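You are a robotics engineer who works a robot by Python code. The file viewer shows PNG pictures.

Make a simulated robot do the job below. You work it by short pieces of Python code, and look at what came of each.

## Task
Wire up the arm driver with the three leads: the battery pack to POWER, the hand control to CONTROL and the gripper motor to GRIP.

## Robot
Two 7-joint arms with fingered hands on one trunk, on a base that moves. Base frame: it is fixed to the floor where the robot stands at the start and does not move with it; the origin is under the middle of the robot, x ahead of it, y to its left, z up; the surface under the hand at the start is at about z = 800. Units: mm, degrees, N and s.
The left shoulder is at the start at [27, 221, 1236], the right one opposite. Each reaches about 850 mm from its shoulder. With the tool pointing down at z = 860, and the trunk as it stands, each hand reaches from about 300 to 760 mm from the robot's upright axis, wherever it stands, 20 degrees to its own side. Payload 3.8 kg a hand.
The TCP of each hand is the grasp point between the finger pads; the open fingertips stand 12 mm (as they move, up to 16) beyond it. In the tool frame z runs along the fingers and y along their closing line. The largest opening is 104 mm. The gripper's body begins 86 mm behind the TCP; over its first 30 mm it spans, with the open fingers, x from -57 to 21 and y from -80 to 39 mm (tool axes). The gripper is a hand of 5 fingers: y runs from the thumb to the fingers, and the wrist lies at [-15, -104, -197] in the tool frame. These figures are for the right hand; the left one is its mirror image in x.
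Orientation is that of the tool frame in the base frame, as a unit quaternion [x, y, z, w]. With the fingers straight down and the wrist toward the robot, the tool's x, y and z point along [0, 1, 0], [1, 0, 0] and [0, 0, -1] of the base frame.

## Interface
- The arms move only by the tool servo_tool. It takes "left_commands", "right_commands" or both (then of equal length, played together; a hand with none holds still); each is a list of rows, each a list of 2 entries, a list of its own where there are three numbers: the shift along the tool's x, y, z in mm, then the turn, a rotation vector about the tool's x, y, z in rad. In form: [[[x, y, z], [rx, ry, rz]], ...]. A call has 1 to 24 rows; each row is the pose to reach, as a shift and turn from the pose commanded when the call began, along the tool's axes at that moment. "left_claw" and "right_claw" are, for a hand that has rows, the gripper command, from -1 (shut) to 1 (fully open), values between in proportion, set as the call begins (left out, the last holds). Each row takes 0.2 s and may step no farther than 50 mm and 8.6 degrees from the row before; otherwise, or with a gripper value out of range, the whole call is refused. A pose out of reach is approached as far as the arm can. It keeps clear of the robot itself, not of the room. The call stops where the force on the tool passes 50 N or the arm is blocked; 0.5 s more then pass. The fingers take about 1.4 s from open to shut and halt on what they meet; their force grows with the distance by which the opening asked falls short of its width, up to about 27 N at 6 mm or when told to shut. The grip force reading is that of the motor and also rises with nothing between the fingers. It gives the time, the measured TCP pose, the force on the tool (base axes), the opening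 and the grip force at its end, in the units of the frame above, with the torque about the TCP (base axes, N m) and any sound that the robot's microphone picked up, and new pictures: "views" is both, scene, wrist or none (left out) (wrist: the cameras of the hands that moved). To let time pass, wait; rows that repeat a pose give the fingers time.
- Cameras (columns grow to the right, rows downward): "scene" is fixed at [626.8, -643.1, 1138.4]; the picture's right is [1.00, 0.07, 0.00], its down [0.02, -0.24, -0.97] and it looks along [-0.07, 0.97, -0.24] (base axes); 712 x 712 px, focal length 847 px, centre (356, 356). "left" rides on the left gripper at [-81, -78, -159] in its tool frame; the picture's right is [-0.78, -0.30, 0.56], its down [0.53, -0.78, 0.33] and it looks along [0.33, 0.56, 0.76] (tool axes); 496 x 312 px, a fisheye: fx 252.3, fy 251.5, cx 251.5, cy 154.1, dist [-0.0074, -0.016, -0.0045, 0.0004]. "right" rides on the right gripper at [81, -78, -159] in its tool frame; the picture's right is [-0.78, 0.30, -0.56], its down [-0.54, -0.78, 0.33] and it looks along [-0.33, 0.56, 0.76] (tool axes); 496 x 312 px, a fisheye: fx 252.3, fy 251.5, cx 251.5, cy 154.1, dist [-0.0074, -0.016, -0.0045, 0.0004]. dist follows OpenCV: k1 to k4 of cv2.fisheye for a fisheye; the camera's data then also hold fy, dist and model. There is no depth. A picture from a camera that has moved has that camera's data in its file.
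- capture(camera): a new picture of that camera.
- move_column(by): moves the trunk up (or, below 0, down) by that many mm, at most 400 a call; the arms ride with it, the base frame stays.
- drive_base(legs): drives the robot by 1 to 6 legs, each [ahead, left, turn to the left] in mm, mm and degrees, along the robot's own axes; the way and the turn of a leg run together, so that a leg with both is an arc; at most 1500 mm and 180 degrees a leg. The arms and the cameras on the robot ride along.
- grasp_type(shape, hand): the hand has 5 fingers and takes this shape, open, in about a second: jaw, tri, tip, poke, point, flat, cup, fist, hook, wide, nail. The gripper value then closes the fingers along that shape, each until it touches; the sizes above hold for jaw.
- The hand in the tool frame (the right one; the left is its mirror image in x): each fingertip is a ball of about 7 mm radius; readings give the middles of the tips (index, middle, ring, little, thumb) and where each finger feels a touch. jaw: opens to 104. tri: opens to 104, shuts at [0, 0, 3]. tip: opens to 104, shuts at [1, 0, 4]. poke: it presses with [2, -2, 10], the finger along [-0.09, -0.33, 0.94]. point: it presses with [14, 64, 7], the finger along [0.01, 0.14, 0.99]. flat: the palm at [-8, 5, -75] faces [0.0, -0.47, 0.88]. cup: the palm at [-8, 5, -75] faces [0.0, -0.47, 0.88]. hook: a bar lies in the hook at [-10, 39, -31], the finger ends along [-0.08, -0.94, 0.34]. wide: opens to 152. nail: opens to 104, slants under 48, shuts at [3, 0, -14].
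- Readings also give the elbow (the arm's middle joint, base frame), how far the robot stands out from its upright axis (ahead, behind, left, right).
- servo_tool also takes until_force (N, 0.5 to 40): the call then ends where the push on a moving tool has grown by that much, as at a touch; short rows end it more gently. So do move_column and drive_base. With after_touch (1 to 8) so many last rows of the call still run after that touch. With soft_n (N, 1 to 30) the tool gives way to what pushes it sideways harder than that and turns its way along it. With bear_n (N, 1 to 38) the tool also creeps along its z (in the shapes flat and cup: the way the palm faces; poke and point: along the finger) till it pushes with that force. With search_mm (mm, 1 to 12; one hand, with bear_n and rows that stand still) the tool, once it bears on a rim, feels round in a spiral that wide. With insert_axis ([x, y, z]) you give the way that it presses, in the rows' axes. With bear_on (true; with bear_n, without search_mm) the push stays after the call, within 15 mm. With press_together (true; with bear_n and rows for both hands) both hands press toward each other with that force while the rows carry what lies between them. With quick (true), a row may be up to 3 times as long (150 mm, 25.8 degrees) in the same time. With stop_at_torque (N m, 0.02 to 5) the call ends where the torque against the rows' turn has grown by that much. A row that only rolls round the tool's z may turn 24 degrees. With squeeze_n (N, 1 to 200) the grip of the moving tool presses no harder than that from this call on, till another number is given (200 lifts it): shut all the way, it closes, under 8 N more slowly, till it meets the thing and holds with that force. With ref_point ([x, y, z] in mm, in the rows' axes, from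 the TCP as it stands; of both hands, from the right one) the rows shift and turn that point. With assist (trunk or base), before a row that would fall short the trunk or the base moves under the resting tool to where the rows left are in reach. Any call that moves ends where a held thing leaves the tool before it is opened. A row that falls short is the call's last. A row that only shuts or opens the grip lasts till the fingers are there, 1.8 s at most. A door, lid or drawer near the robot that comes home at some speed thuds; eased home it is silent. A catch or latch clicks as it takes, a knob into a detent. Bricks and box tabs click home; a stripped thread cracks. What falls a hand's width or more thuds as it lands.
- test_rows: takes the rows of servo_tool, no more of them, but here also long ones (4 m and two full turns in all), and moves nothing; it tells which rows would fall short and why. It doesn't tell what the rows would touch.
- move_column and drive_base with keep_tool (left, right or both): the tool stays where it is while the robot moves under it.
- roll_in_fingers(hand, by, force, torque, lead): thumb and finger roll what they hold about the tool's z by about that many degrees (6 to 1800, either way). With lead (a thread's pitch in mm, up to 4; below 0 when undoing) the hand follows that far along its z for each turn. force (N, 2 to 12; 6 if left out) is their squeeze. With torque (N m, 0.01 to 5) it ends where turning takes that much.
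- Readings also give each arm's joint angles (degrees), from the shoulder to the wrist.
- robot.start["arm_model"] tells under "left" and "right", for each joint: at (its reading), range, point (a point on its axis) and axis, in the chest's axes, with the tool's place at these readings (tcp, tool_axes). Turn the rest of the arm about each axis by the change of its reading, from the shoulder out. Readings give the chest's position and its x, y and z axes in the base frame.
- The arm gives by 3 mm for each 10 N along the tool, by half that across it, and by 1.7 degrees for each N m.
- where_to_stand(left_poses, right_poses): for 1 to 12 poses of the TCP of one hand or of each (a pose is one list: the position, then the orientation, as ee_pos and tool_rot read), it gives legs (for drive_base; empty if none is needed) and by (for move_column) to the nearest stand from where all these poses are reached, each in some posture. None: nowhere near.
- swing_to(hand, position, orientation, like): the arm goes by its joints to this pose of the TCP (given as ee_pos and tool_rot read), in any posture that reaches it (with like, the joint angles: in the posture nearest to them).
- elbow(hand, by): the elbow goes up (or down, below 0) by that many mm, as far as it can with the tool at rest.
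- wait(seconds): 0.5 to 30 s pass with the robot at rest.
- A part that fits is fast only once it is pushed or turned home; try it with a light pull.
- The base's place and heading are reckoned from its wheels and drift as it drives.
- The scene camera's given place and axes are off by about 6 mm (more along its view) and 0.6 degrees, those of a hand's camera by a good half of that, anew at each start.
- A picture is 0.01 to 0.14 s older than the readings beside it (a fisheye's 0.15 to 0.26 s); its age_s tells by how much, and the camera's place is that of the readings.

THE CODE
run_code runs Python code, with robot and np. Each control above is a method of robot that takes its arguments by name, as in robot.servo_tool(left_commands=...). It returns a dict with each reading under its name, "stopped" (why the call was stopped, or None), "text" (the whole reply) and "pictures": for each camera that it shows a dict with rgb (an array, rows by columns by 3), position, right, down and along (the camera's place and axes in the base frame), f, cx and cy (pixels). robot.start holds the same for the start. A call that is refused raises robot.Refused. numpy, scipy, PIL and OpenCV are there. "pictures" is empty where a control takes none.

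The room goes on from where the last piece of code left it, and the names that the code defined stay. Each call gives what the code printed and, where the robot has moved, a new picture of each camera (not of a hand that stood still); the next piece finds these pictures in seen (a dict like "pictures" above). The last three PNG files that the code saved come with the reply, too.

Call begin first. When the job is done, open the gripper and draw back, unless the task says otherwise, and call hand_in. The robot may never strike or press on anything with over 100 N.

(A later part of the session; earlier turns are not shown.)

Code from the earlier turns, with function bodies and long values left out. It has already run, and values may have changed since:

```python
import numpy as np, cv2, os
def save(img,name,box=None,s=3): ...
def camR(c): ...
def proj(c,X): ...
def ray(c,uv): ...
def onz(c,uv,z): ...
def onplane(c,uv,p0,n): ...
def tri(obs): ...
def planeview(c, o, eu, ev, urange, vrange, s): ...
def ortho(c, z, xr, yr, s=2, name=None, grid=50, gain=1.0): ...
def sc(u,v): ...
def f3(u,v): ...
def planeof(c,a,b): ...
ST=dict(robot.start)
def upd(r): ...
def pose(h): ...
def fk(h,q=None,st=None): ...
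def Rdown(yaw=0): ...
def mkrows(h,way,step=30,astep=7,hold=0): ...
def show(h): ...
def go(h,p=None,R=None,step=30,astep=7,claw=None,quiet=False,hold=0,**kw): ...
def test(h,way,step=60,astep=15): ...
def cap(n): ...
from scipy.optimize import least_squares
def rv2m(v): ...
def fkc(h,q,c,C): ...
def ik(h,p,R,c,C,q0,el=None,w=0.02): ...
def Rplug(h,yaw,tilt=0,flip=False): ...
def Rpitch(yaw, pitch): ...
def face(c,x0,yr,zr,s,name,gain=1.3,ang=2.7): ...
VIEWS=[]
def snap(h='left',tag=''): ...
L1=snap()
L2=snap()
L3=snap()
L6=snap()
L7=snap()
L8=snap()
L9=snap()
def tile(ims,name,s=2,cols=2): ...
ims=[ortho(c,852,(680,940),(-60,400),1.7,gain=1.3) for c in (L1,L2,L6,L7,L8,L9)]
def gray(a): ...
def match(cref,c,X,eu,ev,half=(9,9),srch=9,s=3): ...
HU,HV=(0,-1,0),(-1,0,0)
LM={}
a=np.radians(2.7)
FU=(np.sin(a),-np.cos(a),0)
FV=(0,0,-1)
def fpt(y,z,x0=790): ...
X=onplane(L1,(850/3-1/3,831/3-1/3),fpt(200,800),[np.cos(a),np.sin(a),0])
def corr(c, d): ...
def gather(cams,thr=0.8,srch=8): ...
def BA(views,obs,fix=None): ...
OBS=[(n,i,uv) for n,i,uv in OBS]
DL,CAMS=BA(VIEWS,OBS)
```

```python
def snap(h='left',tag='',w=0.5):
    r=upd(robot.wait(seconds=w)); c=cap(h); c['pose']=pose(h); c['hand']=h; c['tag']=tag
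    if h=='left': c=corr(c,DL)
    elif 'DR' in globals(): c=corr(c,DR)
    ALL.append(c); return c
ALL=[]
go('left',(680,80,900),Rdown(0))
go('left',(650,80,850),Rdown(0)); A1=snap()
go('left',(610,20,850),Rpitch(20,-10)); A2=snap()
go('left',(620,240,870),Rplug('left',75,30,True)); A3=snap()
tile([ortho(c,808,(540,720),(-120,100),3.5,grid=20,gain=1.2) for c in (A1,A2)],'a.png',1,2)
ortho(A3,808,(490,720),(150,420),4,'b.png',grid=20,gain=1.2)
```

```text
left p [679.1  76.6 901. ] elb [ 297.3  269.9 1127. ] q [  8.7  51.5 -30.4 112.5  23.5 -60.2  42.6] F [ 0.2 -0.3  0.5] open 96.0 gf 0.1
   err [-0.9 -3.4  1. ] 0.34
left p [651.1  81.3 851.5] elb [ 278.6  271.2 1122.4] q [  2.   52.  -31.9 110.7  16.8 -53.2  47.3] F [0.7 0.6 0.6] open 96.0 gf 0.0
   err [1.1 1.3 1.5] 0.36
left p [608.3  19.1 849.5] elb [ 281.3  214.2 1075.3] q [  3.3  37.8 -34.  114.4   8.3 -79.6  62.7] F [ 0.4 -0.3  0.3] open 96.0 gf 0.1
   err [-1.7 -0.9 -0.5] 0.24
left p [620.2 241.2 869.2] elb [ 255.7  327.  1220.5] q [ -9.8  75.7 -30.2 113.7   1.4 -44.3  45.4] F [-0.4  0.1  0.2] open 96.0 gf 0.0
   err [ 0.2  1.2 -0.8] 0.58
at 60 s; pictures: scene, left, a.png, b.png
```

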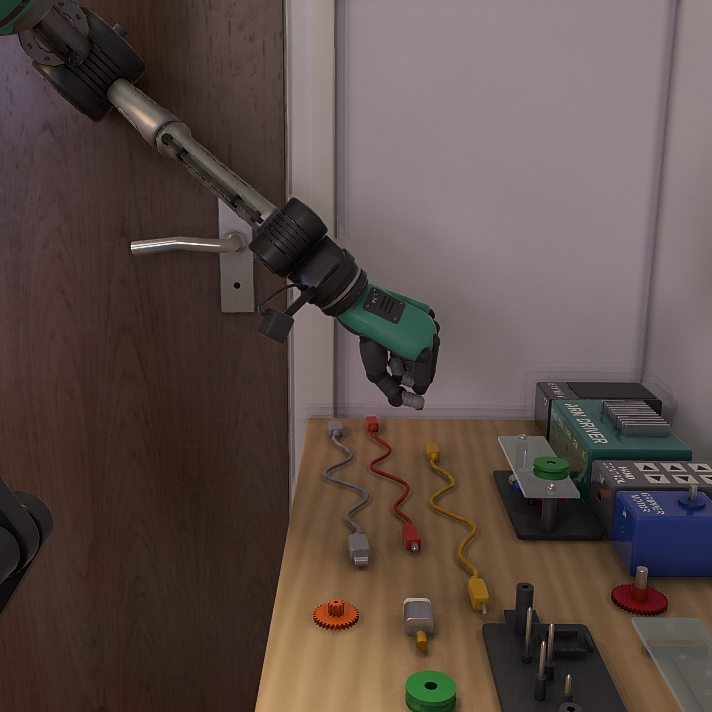

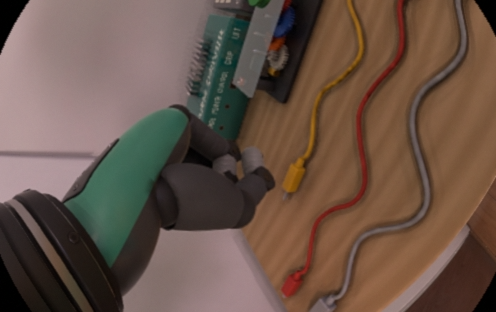

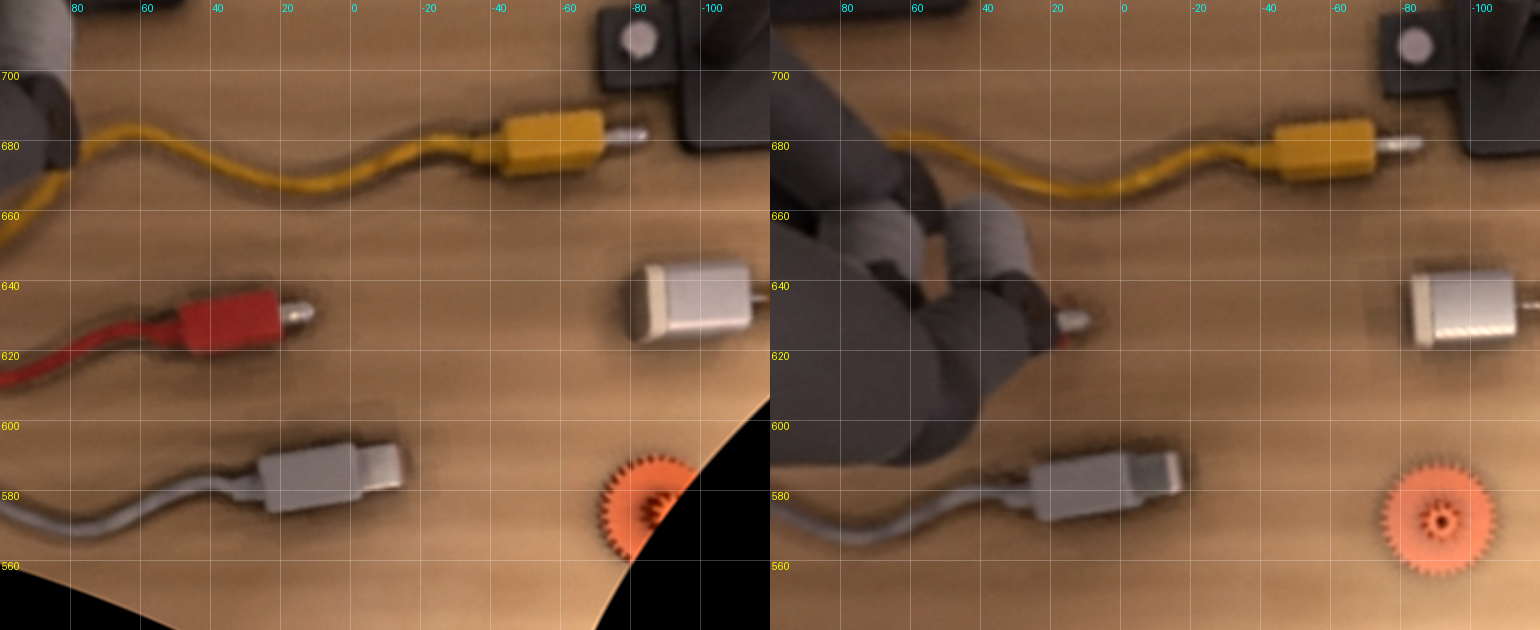

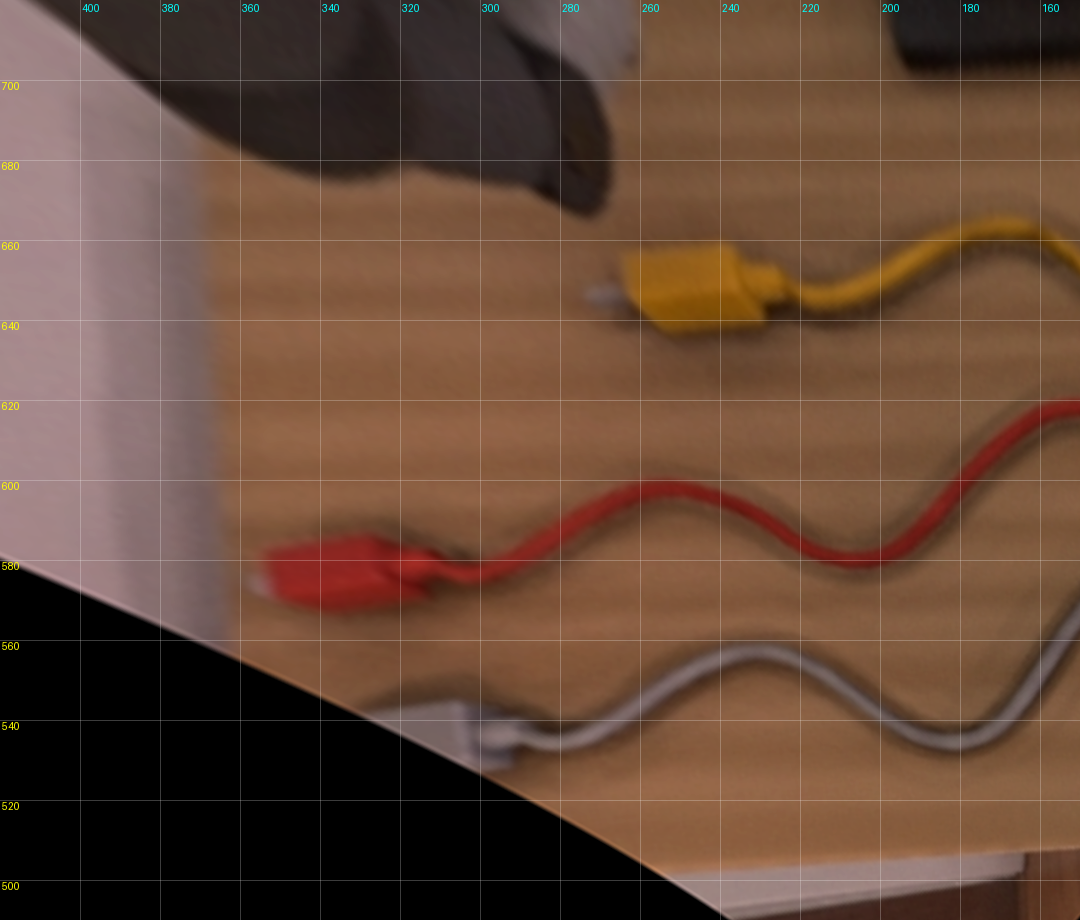

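```python
print(ST['stands out'],ST['robot x, y, heading'],ST['chest position'])
r=upd(robot.elbow(hand='left',by=-100)); show('left'); print(ST['stands out'])
go('left',(660,160,900),Rdown(10))
r=upd(robot.elbow(hand='left',by=-60)); show('left'); print(ST['stands out'])
A4=snap()
print(r['text'])
```

```text
[422.0, 377.0, 573.0, 530.0] [232.2, -174.2, -0.1] [207.0, -172.5, 1313.6]
left p [620.5 240.6 867.9] elb [ 188.4  262.5 1128.3] q [-25.3  47.8  -0.2 113.6   6.4 -46.4   9.6] F [ 0.5  0.  -0.1] open 96.0 gf 0.0
[423.0, 377.0, 513.0, 530.0]
left p [662.1 158.9 900.3] elb [ 234.4  213.1 1072. ] q [ -9.   34.4   0.1 113.   19.5 -65.5  25.4] F [ 0.9  0.2 -0.3] open 96.0 gf 0.0
   err [ 2.1 -1.1  0.3] 0.52
left p [661.2 159.2 900. ] elb [ 242.5   92.5 1021.3] q [ -5.6   7.4  14.4 113.1   9.7 -71.6  -0.4] F [ 0.6 -0.4 -0.1] open 96.0 gf 0.0
[472.0, 377.0, 399.0, 531.0]
time: 64.6
left_ee_pos: [661.2, 159.2, 900.0]
left_tool_rot: [0.641, 0.768, -0.002, 0.0]
left_wrist_force: [0.6, -0.4, -0.1]
left_torque: [-0.02, -0.01, -0.01]
left_opening: 96.0
left_grasp_force: 0.0
left_shape: fist
left_fingertips: [[-6.2, -4.8, -57.9], [8.8, -7.1, -57.2], [26.2, -8.8, -61.8], [37.3, -10.1, -67.7], [-19.2, 17.3, -18.2]]
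left_joint angles: [-5.6, 7.4, 14.4, 113.1, 9.7, -71.6, -0.4]
left_elbow: [242.5, 92.5, 1021.3]
right_ee_pos: [502.0, -600.0, 998.9]
right_tool_rot: [0.707, 0.708, 0.001, -0.001]
right_wrist_force: [0.3, 0.0, 0.2]
right_torque: [0.0, -0.04, -0.02]
right_opening: 0.4
right_grasp_force: 0.0
right_shape: fist
right_fingertips: [[4.9, -5.7, -56.8], [-9.9, -7.5, -57.3], [-25.2, -10.0, -62.4], [-37.6, -9.9, -66.7], [20.6, 18.0, -18.6]]
right_joint angles: [89.6, 128.7, -113.6, 135.8, 62.9, -36.2, 15.5]
right_elbow: [85.6, -641.0, 1305.5]
trunk travel left (down, up): [-383.0, 74.0]
robot x, y, heading: [232.3, -174.2, -0.1]
stands out: [472.0, 377.0, 399.0, 531.0]
chest position: [206.7, -174.7, 1311.9]
chest axes: [[0.9999, 0.0003, -0.0159], [-0.0003, 1.0, 0.0006], [0.0159, -0.0006, 0.9999]]
at 65 s; pictures: scene, left
```

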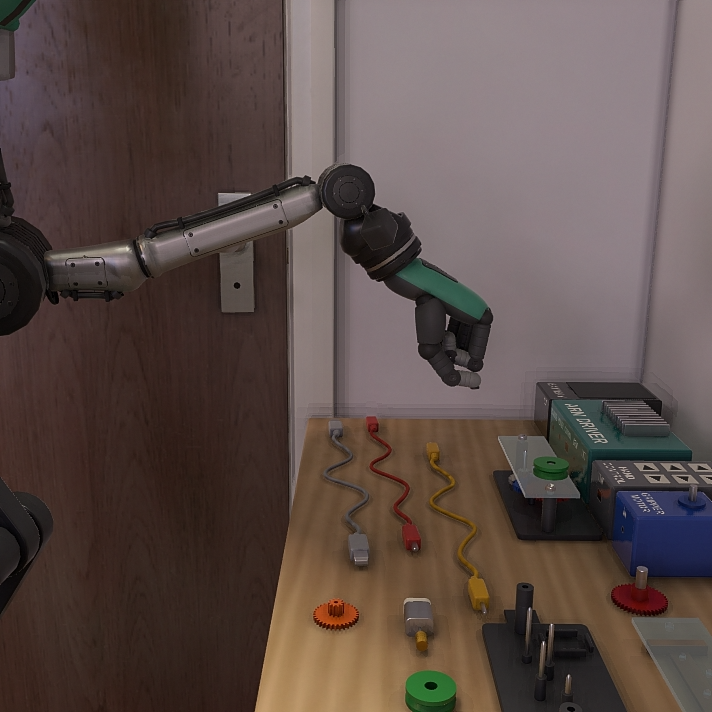

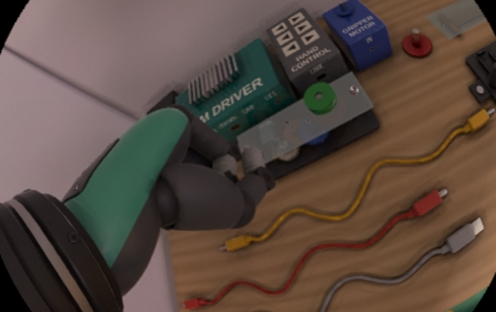

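```python
def ely(): return ST['left_elbow'][1]
def lefty(): return ST['stands out'][2]+ST['robot x, y, heading'][1]
def gl(p=None,R=None,step=25,astep=6,chunk=4,lim=225,quiet=False,**kw):
    h='left'; p0,R0=pose(h); p=p0 if p is None else np.array(p,float); R=R0 if R is None else R
    for it in range(40):
        rows,_=mkrows(h,[(p,R)],step,astep)
        last=len(rows)<=chunk
        r=upd(robot.servo_tool(left_commands=rows[:chunk],**kw))
        if r['stopped']: break
        if ely()>lim:
            e0=ely(); upd(robot.elbow(hand='left',by=-50)); print('   elbow lowered',e0,'->',ely())
            if ely()>275: print('ELBOW TOO FAR'); break
        if last: break
    pp,RR=pose(h); e=np.linalg.norm(pp-p); ea=np.degrees((RR.inv()*R).magnitude())
    if not quiet or e>2.5 or ea>1: show(h); print('   err',pp-p,round(ea,2),'leftmost',lefty())
    return r
gl((760,-20,940),Rdown(0)); B1=snap()
gl((790,-60,930),Rdown(15)); B2=snap()
ortho(B1,804,(660,1000),(-330,120),3,'a.png',gain=1.1)
ortho(B2,804,(660,1000),(-330,120),3,'b.png',gain=1.1)
```

```text
left p [760.9 -20.2 939. ] elb [ 359.7  101.  1047.1] q [ 17.9  12.3 -18.4  99.2   4.8 -76.2  20.4] F [0.1 0.4 0.2] open 96.0 gf 0.0
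   err [ 0.9 -0.2 -1. ] 0.23 leftmost 188.8
left p [788.3 -59.7 931.1] elb [ 401.9   86.3 1064.1] q [ 28.   10.3 -30.9  87.9  -3.6 -79.8  44.9] F [0.3 0.3 0.6] open 96.0 gf 0.1
   err [-1.7  0.3  1.1] 0.2 leftmost 188.8
at 70 s; pictures: scene, left, a.png, b.png
```

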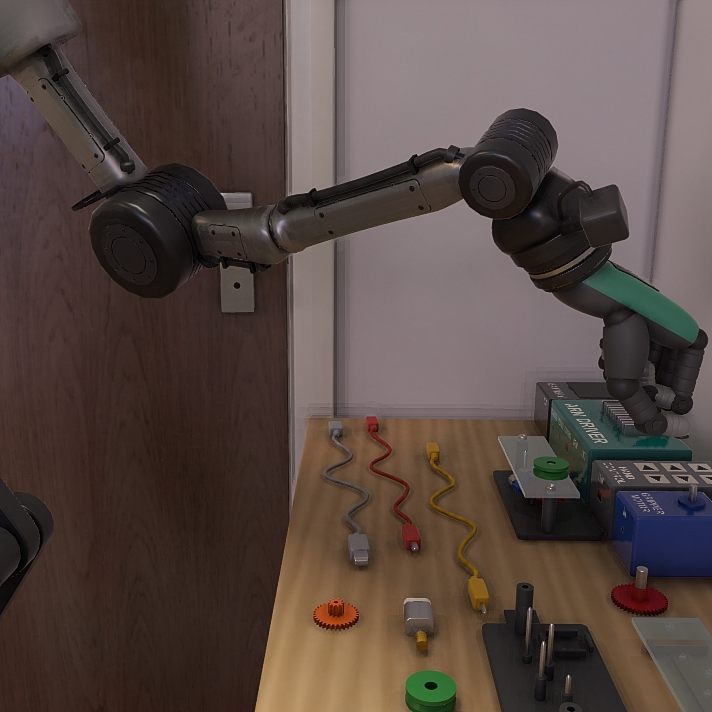

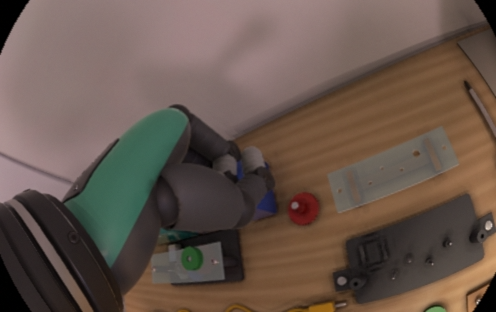

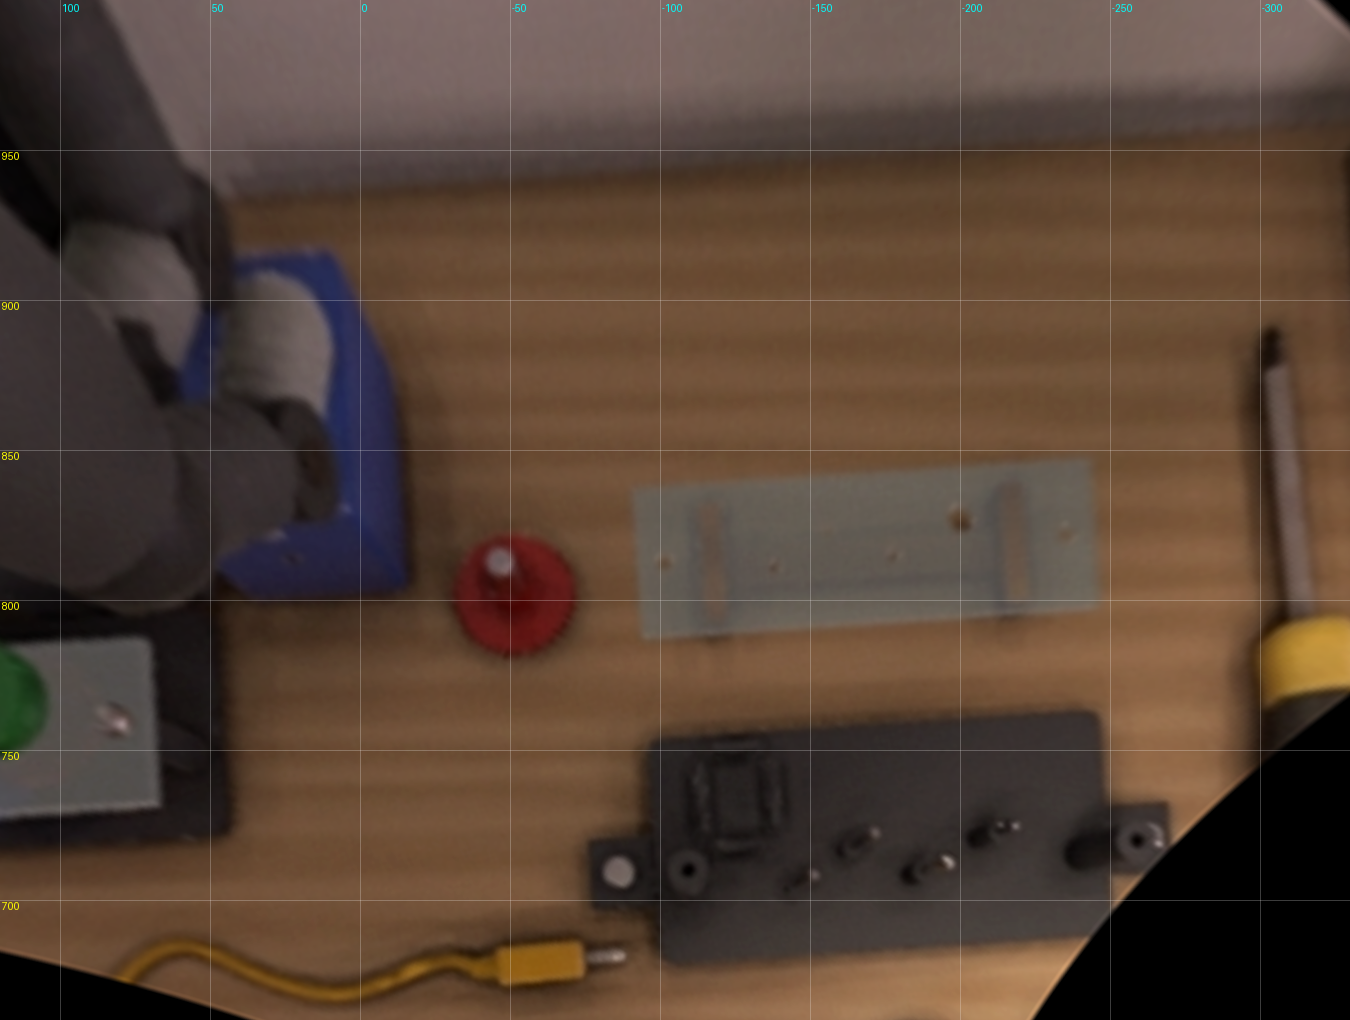

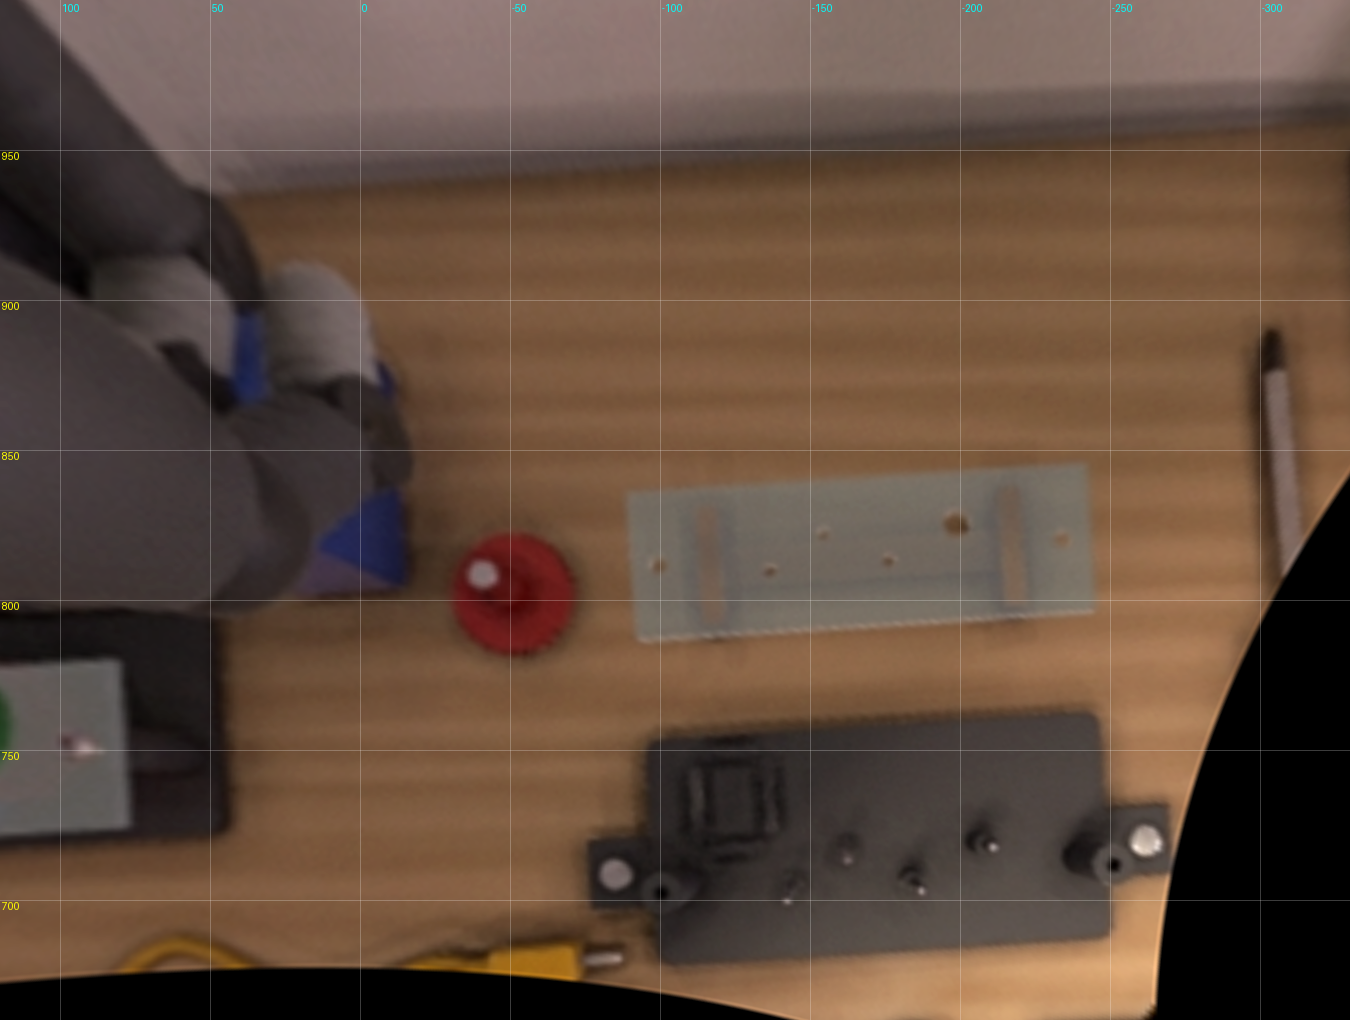

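```python
tile([ortho(CAMS[i],850,(700,810),(30,220),4,gain=1.3,grid=10) for i in (1,6,3,7)],'a.png',1,2)
tile([ortho(c,808,(700,810),(30,220),4,gain=1.6,grid=10) for c in (CAMS[3],A4,CAMS[6],B2)],'b.png',1,2)
def facec(c,x0,yr,zr,s): return face(c,x0,yr,zr,s,None,gain=1.4)
tile([facec(CAMS[0],789,(100,390),(790,870),5),facec(CAMS[2],791,(-40,120),(790,870),5)],'c.png',1,1)
```

```text
at 70 s; pictures: a.png, b.png, c.png
```

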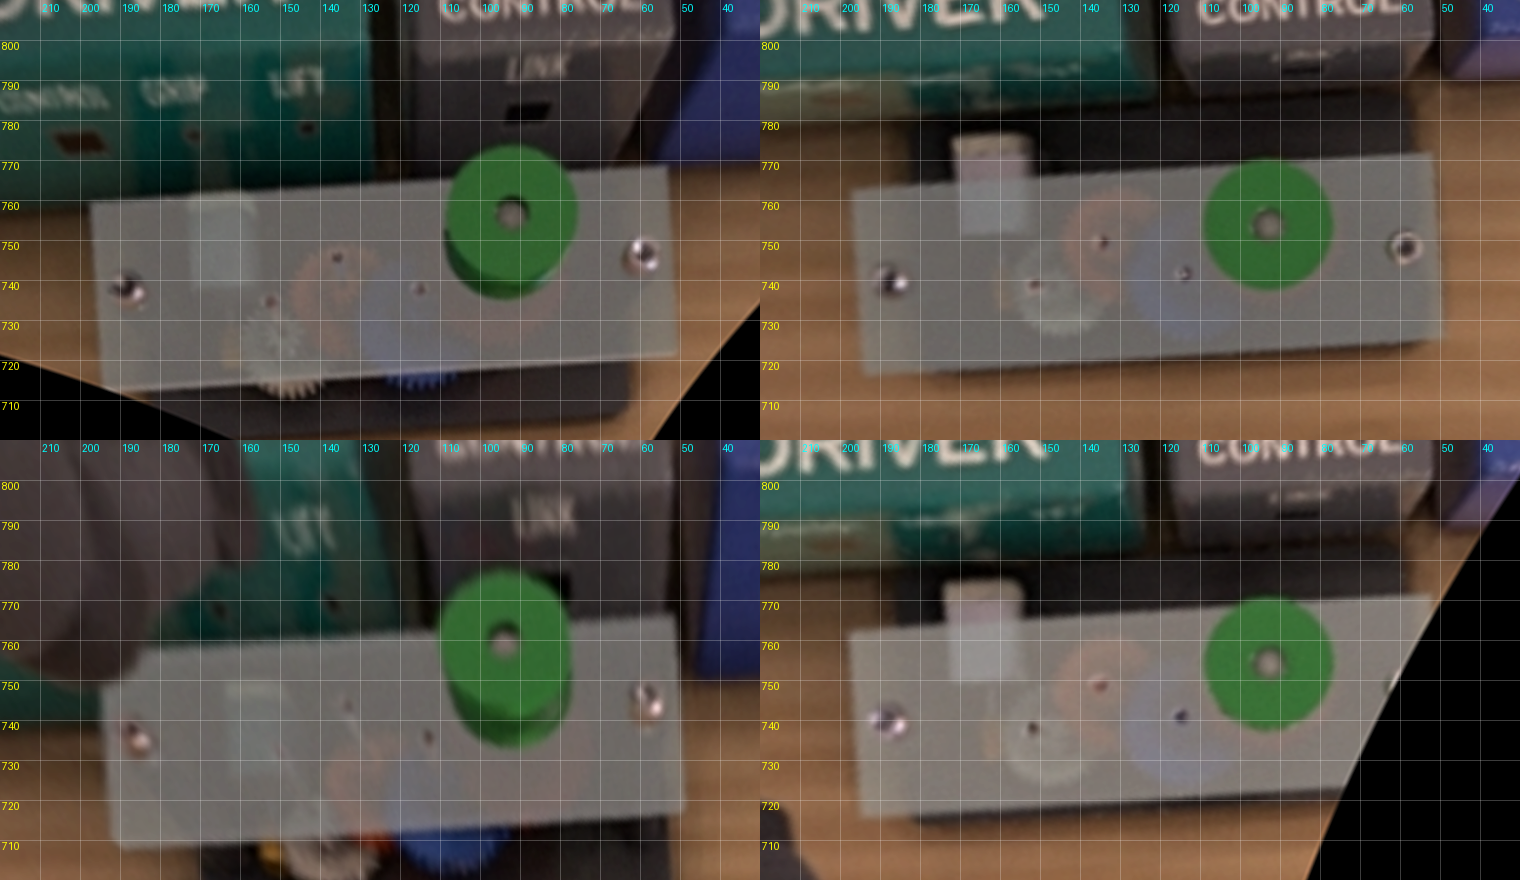

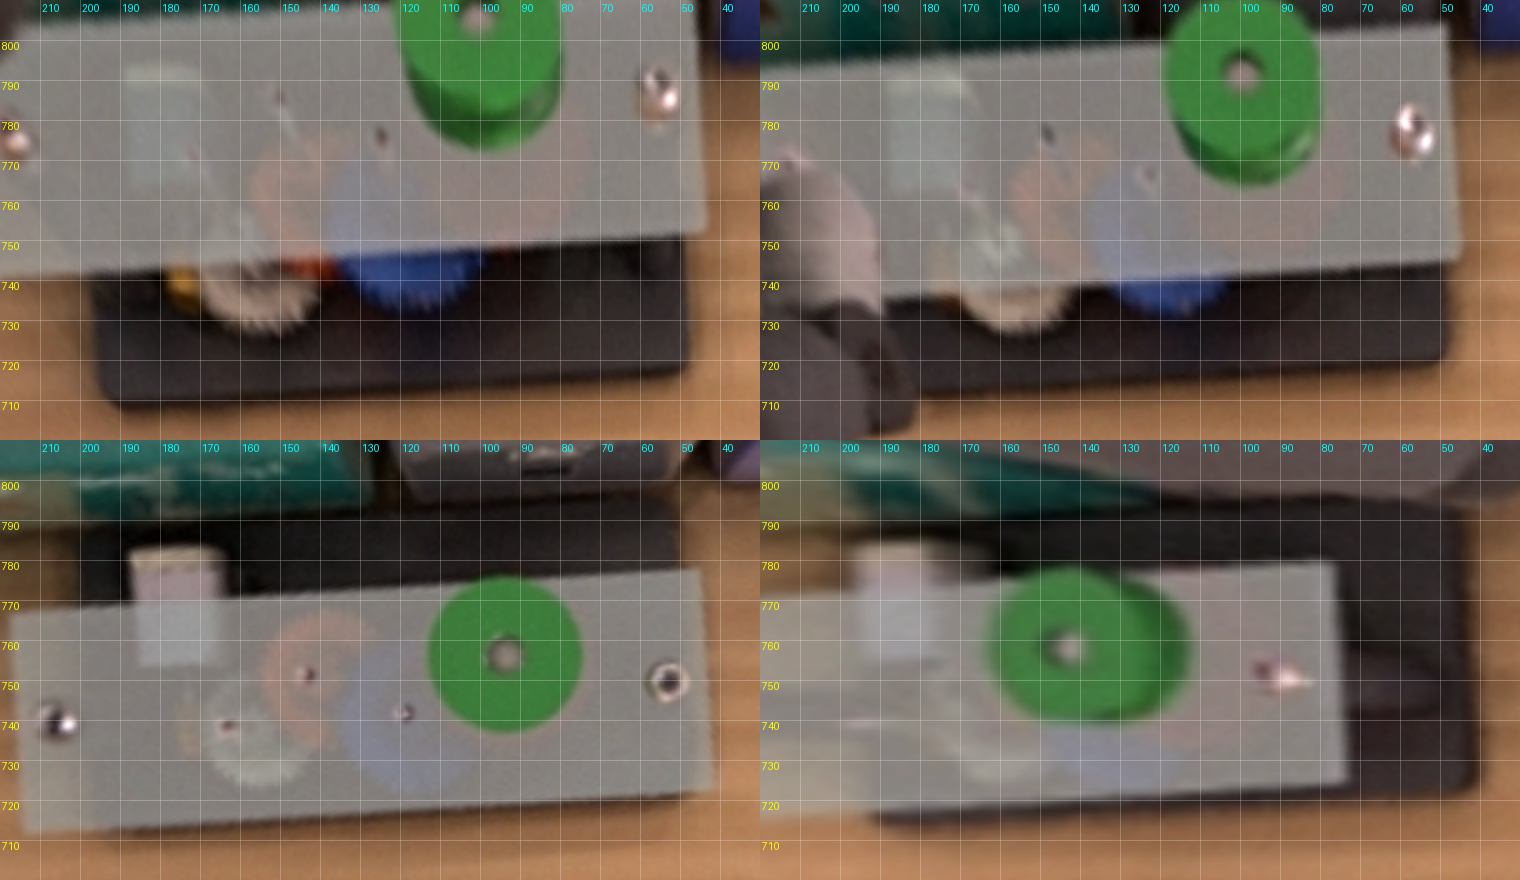

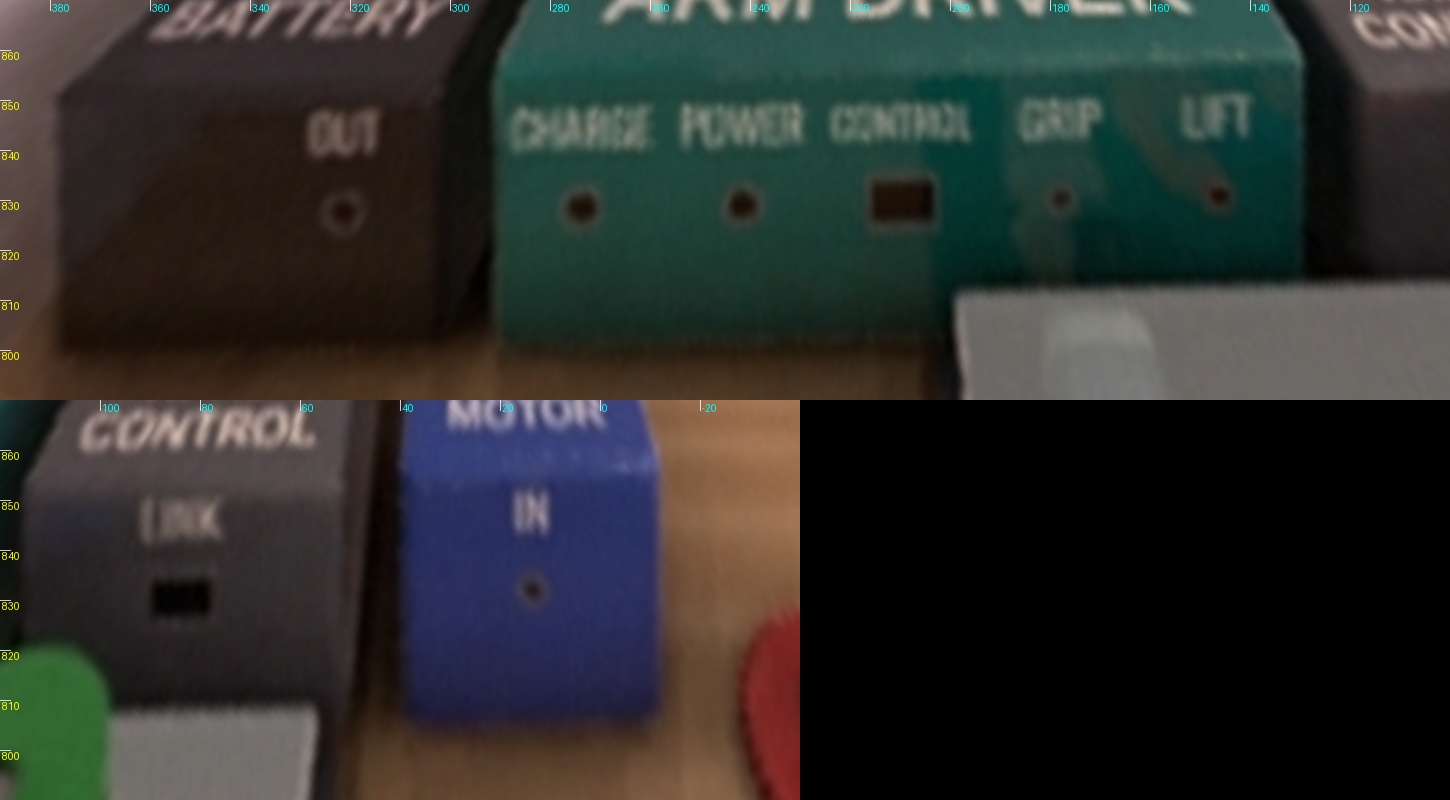

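```python
def cl(mm): return 2*mm/104.-1
def claw(h,mm,n=3,**kw):
    r=upd(robot.servo_tool(**{h+'_commands':[[[0,0,0],[0,0,0]]]*n,h+'_claw':cl(mm) if mm is not None else -1},**kw))
    print('claw',mm,'open',r[h+'_opening'],'gf',r[h+'_grasp_force'],'tips',r[h+'_fingertips'],[ (k,v) for k,v in r.items() if 'touch' in k])
    return r
def fine(p,R=None,h='left',tol=0.8,n=3):
    for i in range(n):
        pp,RR=pose(h); Rt=RR if R is None else R
        if np.linalg.norm(pp-p)<tol and np.degrees((RR.inv()*Rt).magnitude())<0.4: break
        rows,_=mkrows(h,[(p,Rt)],10,3,hold=2)
        r=upd(robot.servo_tool(**{h+'_commands':rows}))
        if r['stopped']: break
    pp,RR=pose(h); print('fine err',pp-np.array(p), '' if R is None else round(np.degrees((RR.inv()*R).magnitude()),2))
gl((742,124,930),Rdown(3.4))
upd(robot.grasp_type(shape='tri',hand='left'))
claw('left',58)
r=upd(robot.move_column(by=-70,keep_tool='left')); show('left'); show('right'); print(ST['chest position'])
gl((742,124,875),Rdown(3.4)); fine((742,124,875),Rdown(3.4))
c=snap(); s=cap('scene')
save(c['rgb'],'a.png',(150,40,400,300),4); save(s['rgb'],'b.png',(440,330,680,560),4)
```

```text
left p [740.5 123.  928.7] elb [ 317.9  214.2 1083. ] q [ 11.8  36.2 -13.6 101.6  24.5 -67.3  22.8] F [ 1.  -2.   0.4] open 96.0 gf 0.1
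   err [-1.5 -1.  -1.3] 0.27 leftmost 288.8
claw 58 open 58.9 gf 0.0 tips [[-8.1, 35.1, 4.1], [9.7, 36.7, 4.3], [24.4, -7.0, -55.3], [36.1, -7.5, -61.9], [-0.2, -37.3, 2.7]] []
left p [741.4 122.9 931.3] elb [ 339.   232.  1021.2] q [ 16.5  39.7 -10.1 110.9  29.  -78.3  24.3] F [0.3 0.1 0.1] open 58.8 gf 0.0
right p [ 500.8 -599.1  931.1] elb [ 150.4 -645.3 1345.4] q [ 49.5 126.9 -86.9 137.3  50.2 -15.3  42.8] F [-1.3 -0.6  0. ] open 0.4 gf 0.0
[218.1, -172.5, 1240.7]
left p [740.7 123.2 872.3] elb [ 321.6  222.8 1014.1] q [ 12.3  37.9 -11.7 105.8  26.  -69.8  23.5] F [ 0.2  0.2 -0.4] open 58.8 gf 0.0
   err [-1.3 -0.8 -2.7] 0.23 leftmost 296.8
fine err [-0.3  1.1 -2.1] 0.0
at 81 s; pictures: scene, right, left, a.png, b.png
```

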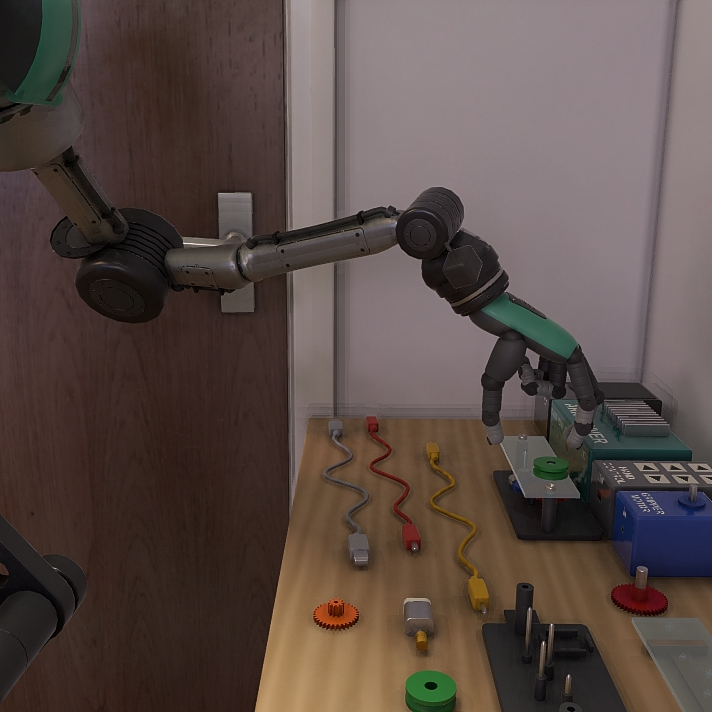

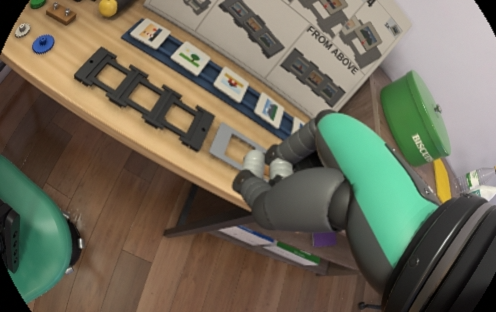

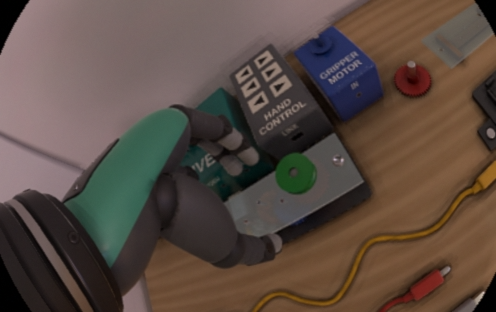

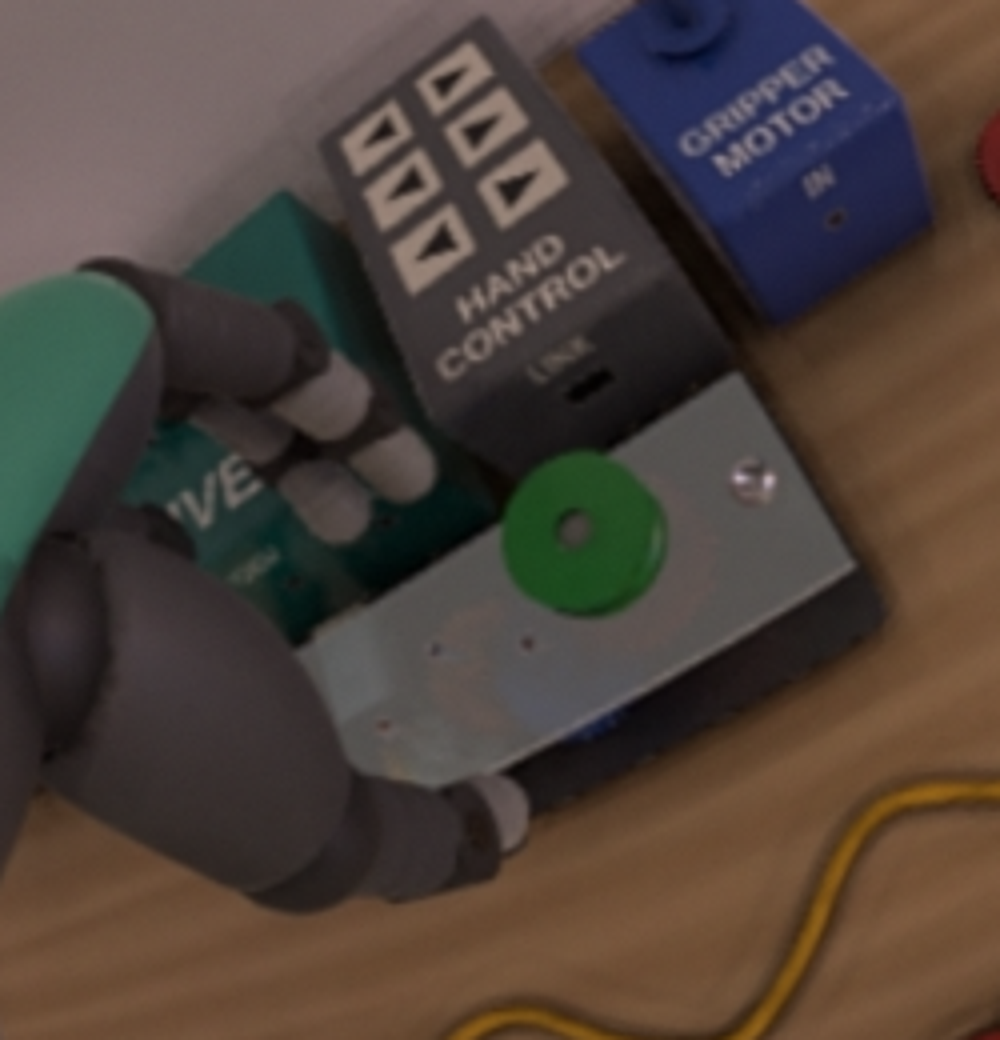

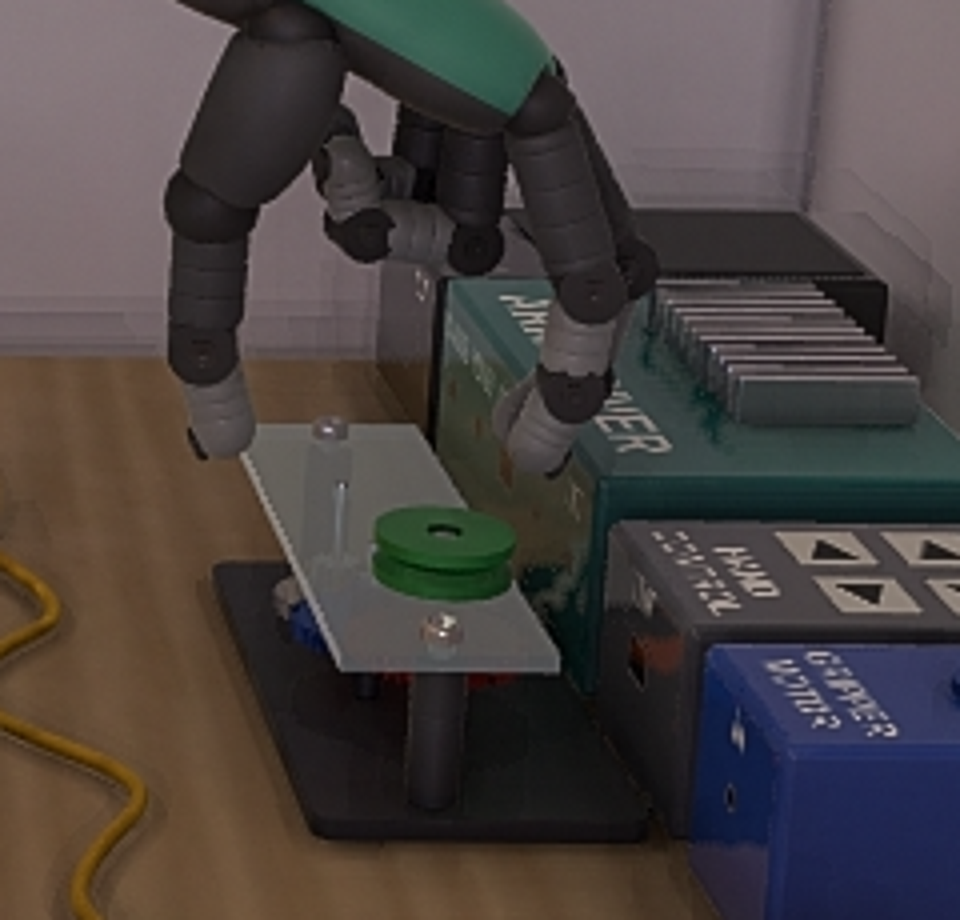

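```python
def mv(p=None,R=None,h='left',step=10,astep=3,hold=0,**kw):
    rows,_=mkrows(h,[(p,R)],step,astep,hold)
    r=upd(robot.servo_tool(**{h+'_commands':rows},**kw))
    pp,RR=pose(h)
    print('mv ->',pp,'err',(pp-np.array(p)) if p is not None else '', 'F',np.array(ST[h+'_wrist_force']),'meanF',r.get(h+'_mean force'),'el',ST[h+'_elbow'][1],[ (k,v) for k,v in r.items() if 'touch' in k])
    return r
r=mv((742.5,124,845),Rdown(3.4),step=4,until_force=4)
c=snap(); s=cap('scene'); print(pose('left')[0],ST['left_mean force'])
save(c['rgb'],'a.png',(150,40,400,300),4); save(s['rgb'],'b.png',(440,330,680,560),4)
print(r['text'])
```

```text
STOPPED: stopped in row 7 (left hand): the force on the tool changed by as much as was asked; the commanded pose now lies on the row's line, as far along as the tool got
mv -> [743.4 123.3 856. ] err [ 0.9 -0.7 11. ] F [-1.2  0.3  0.7] meanF None el 220.0 [('left_touch', [None, [8.4, 52.1, -2.2], None, None, None])]
[743.1 123.3 856. ] [-0.54, -0.17, 0.71]
time: 83.1
left_ee_pos: [743.4, 123.3, 856.0]
left_tool_rot: [0.686, 0.728, 0.0, 0.001]
left_wrist_force: [-1.2, 0.3, 0.7]
left_torque: [0.02, -0.02, -0.01]
left_opening: 58.4
left_grasp_force: 0.1
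left_shape: tri
left_fingertips: [[-8.1, 35.1, 4.1], [8.9, 35.0, 3.8], [24.4, -7.0, -55.3], [36.1, -7.5, -61.9], [-0.2, -37.3, 2.7]]
left_touch: [-, [8.4, 52.1, -2.2], -, -, -]
left_joint angles: [11.8, 37.0, -12.5, 104.0, 24.8, -67.4, 23.4]
left_elbow: [322.0, 220.0, 1010.5]
right_ee_pos: [501.3, -598.1, 929.9]
right_tool_rot: [0.707, 0.708, 0.001, -0.001]
right_wrist_force: [0.3, 1.1, -0.4]
right_torque: [0.0, 0.03, -0.01]
right_opening: 0.4
right_grasp_force: 0.0
right_shape: fist
right_fingertips: [[4.9, -5.7, -56.8], [-9.9, -7.5, -57.3], [-25.2, -10.0, -62.4], [-37.6, -9.9, -66.7], [20.6, 18.0, -18.6]]
right_joint angles: [49.7, 126.8, -87.1, 137.3, 50.1, -15.3, 42.8]
right_elbow: [148.7, -646.3, 1343.8]
left joints allow a turn about the tool's z of: [170.0, -180.0]
trunk travel left (down, up): [-312.0, 144.0]
robot x, y, heading: [232.3, -174.2, -0.1]
stands out: [578.0, 377.0, 467.0, 529.0]
chest position: [218.5, -172.5, 1240.7]
chest axes: [[0.9984, 0.0003, -0.0567], [-0.0003, 1.0, 0.0], [0.0567, 0.0, 0.9984]]
stopped in row 7 (left hand): the force on the tool changed by as much as was asked; the commanded pose now lies on the row's line, as far along as the tool got
at 84 s; pictures: scene, left, a.png, b.png
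```

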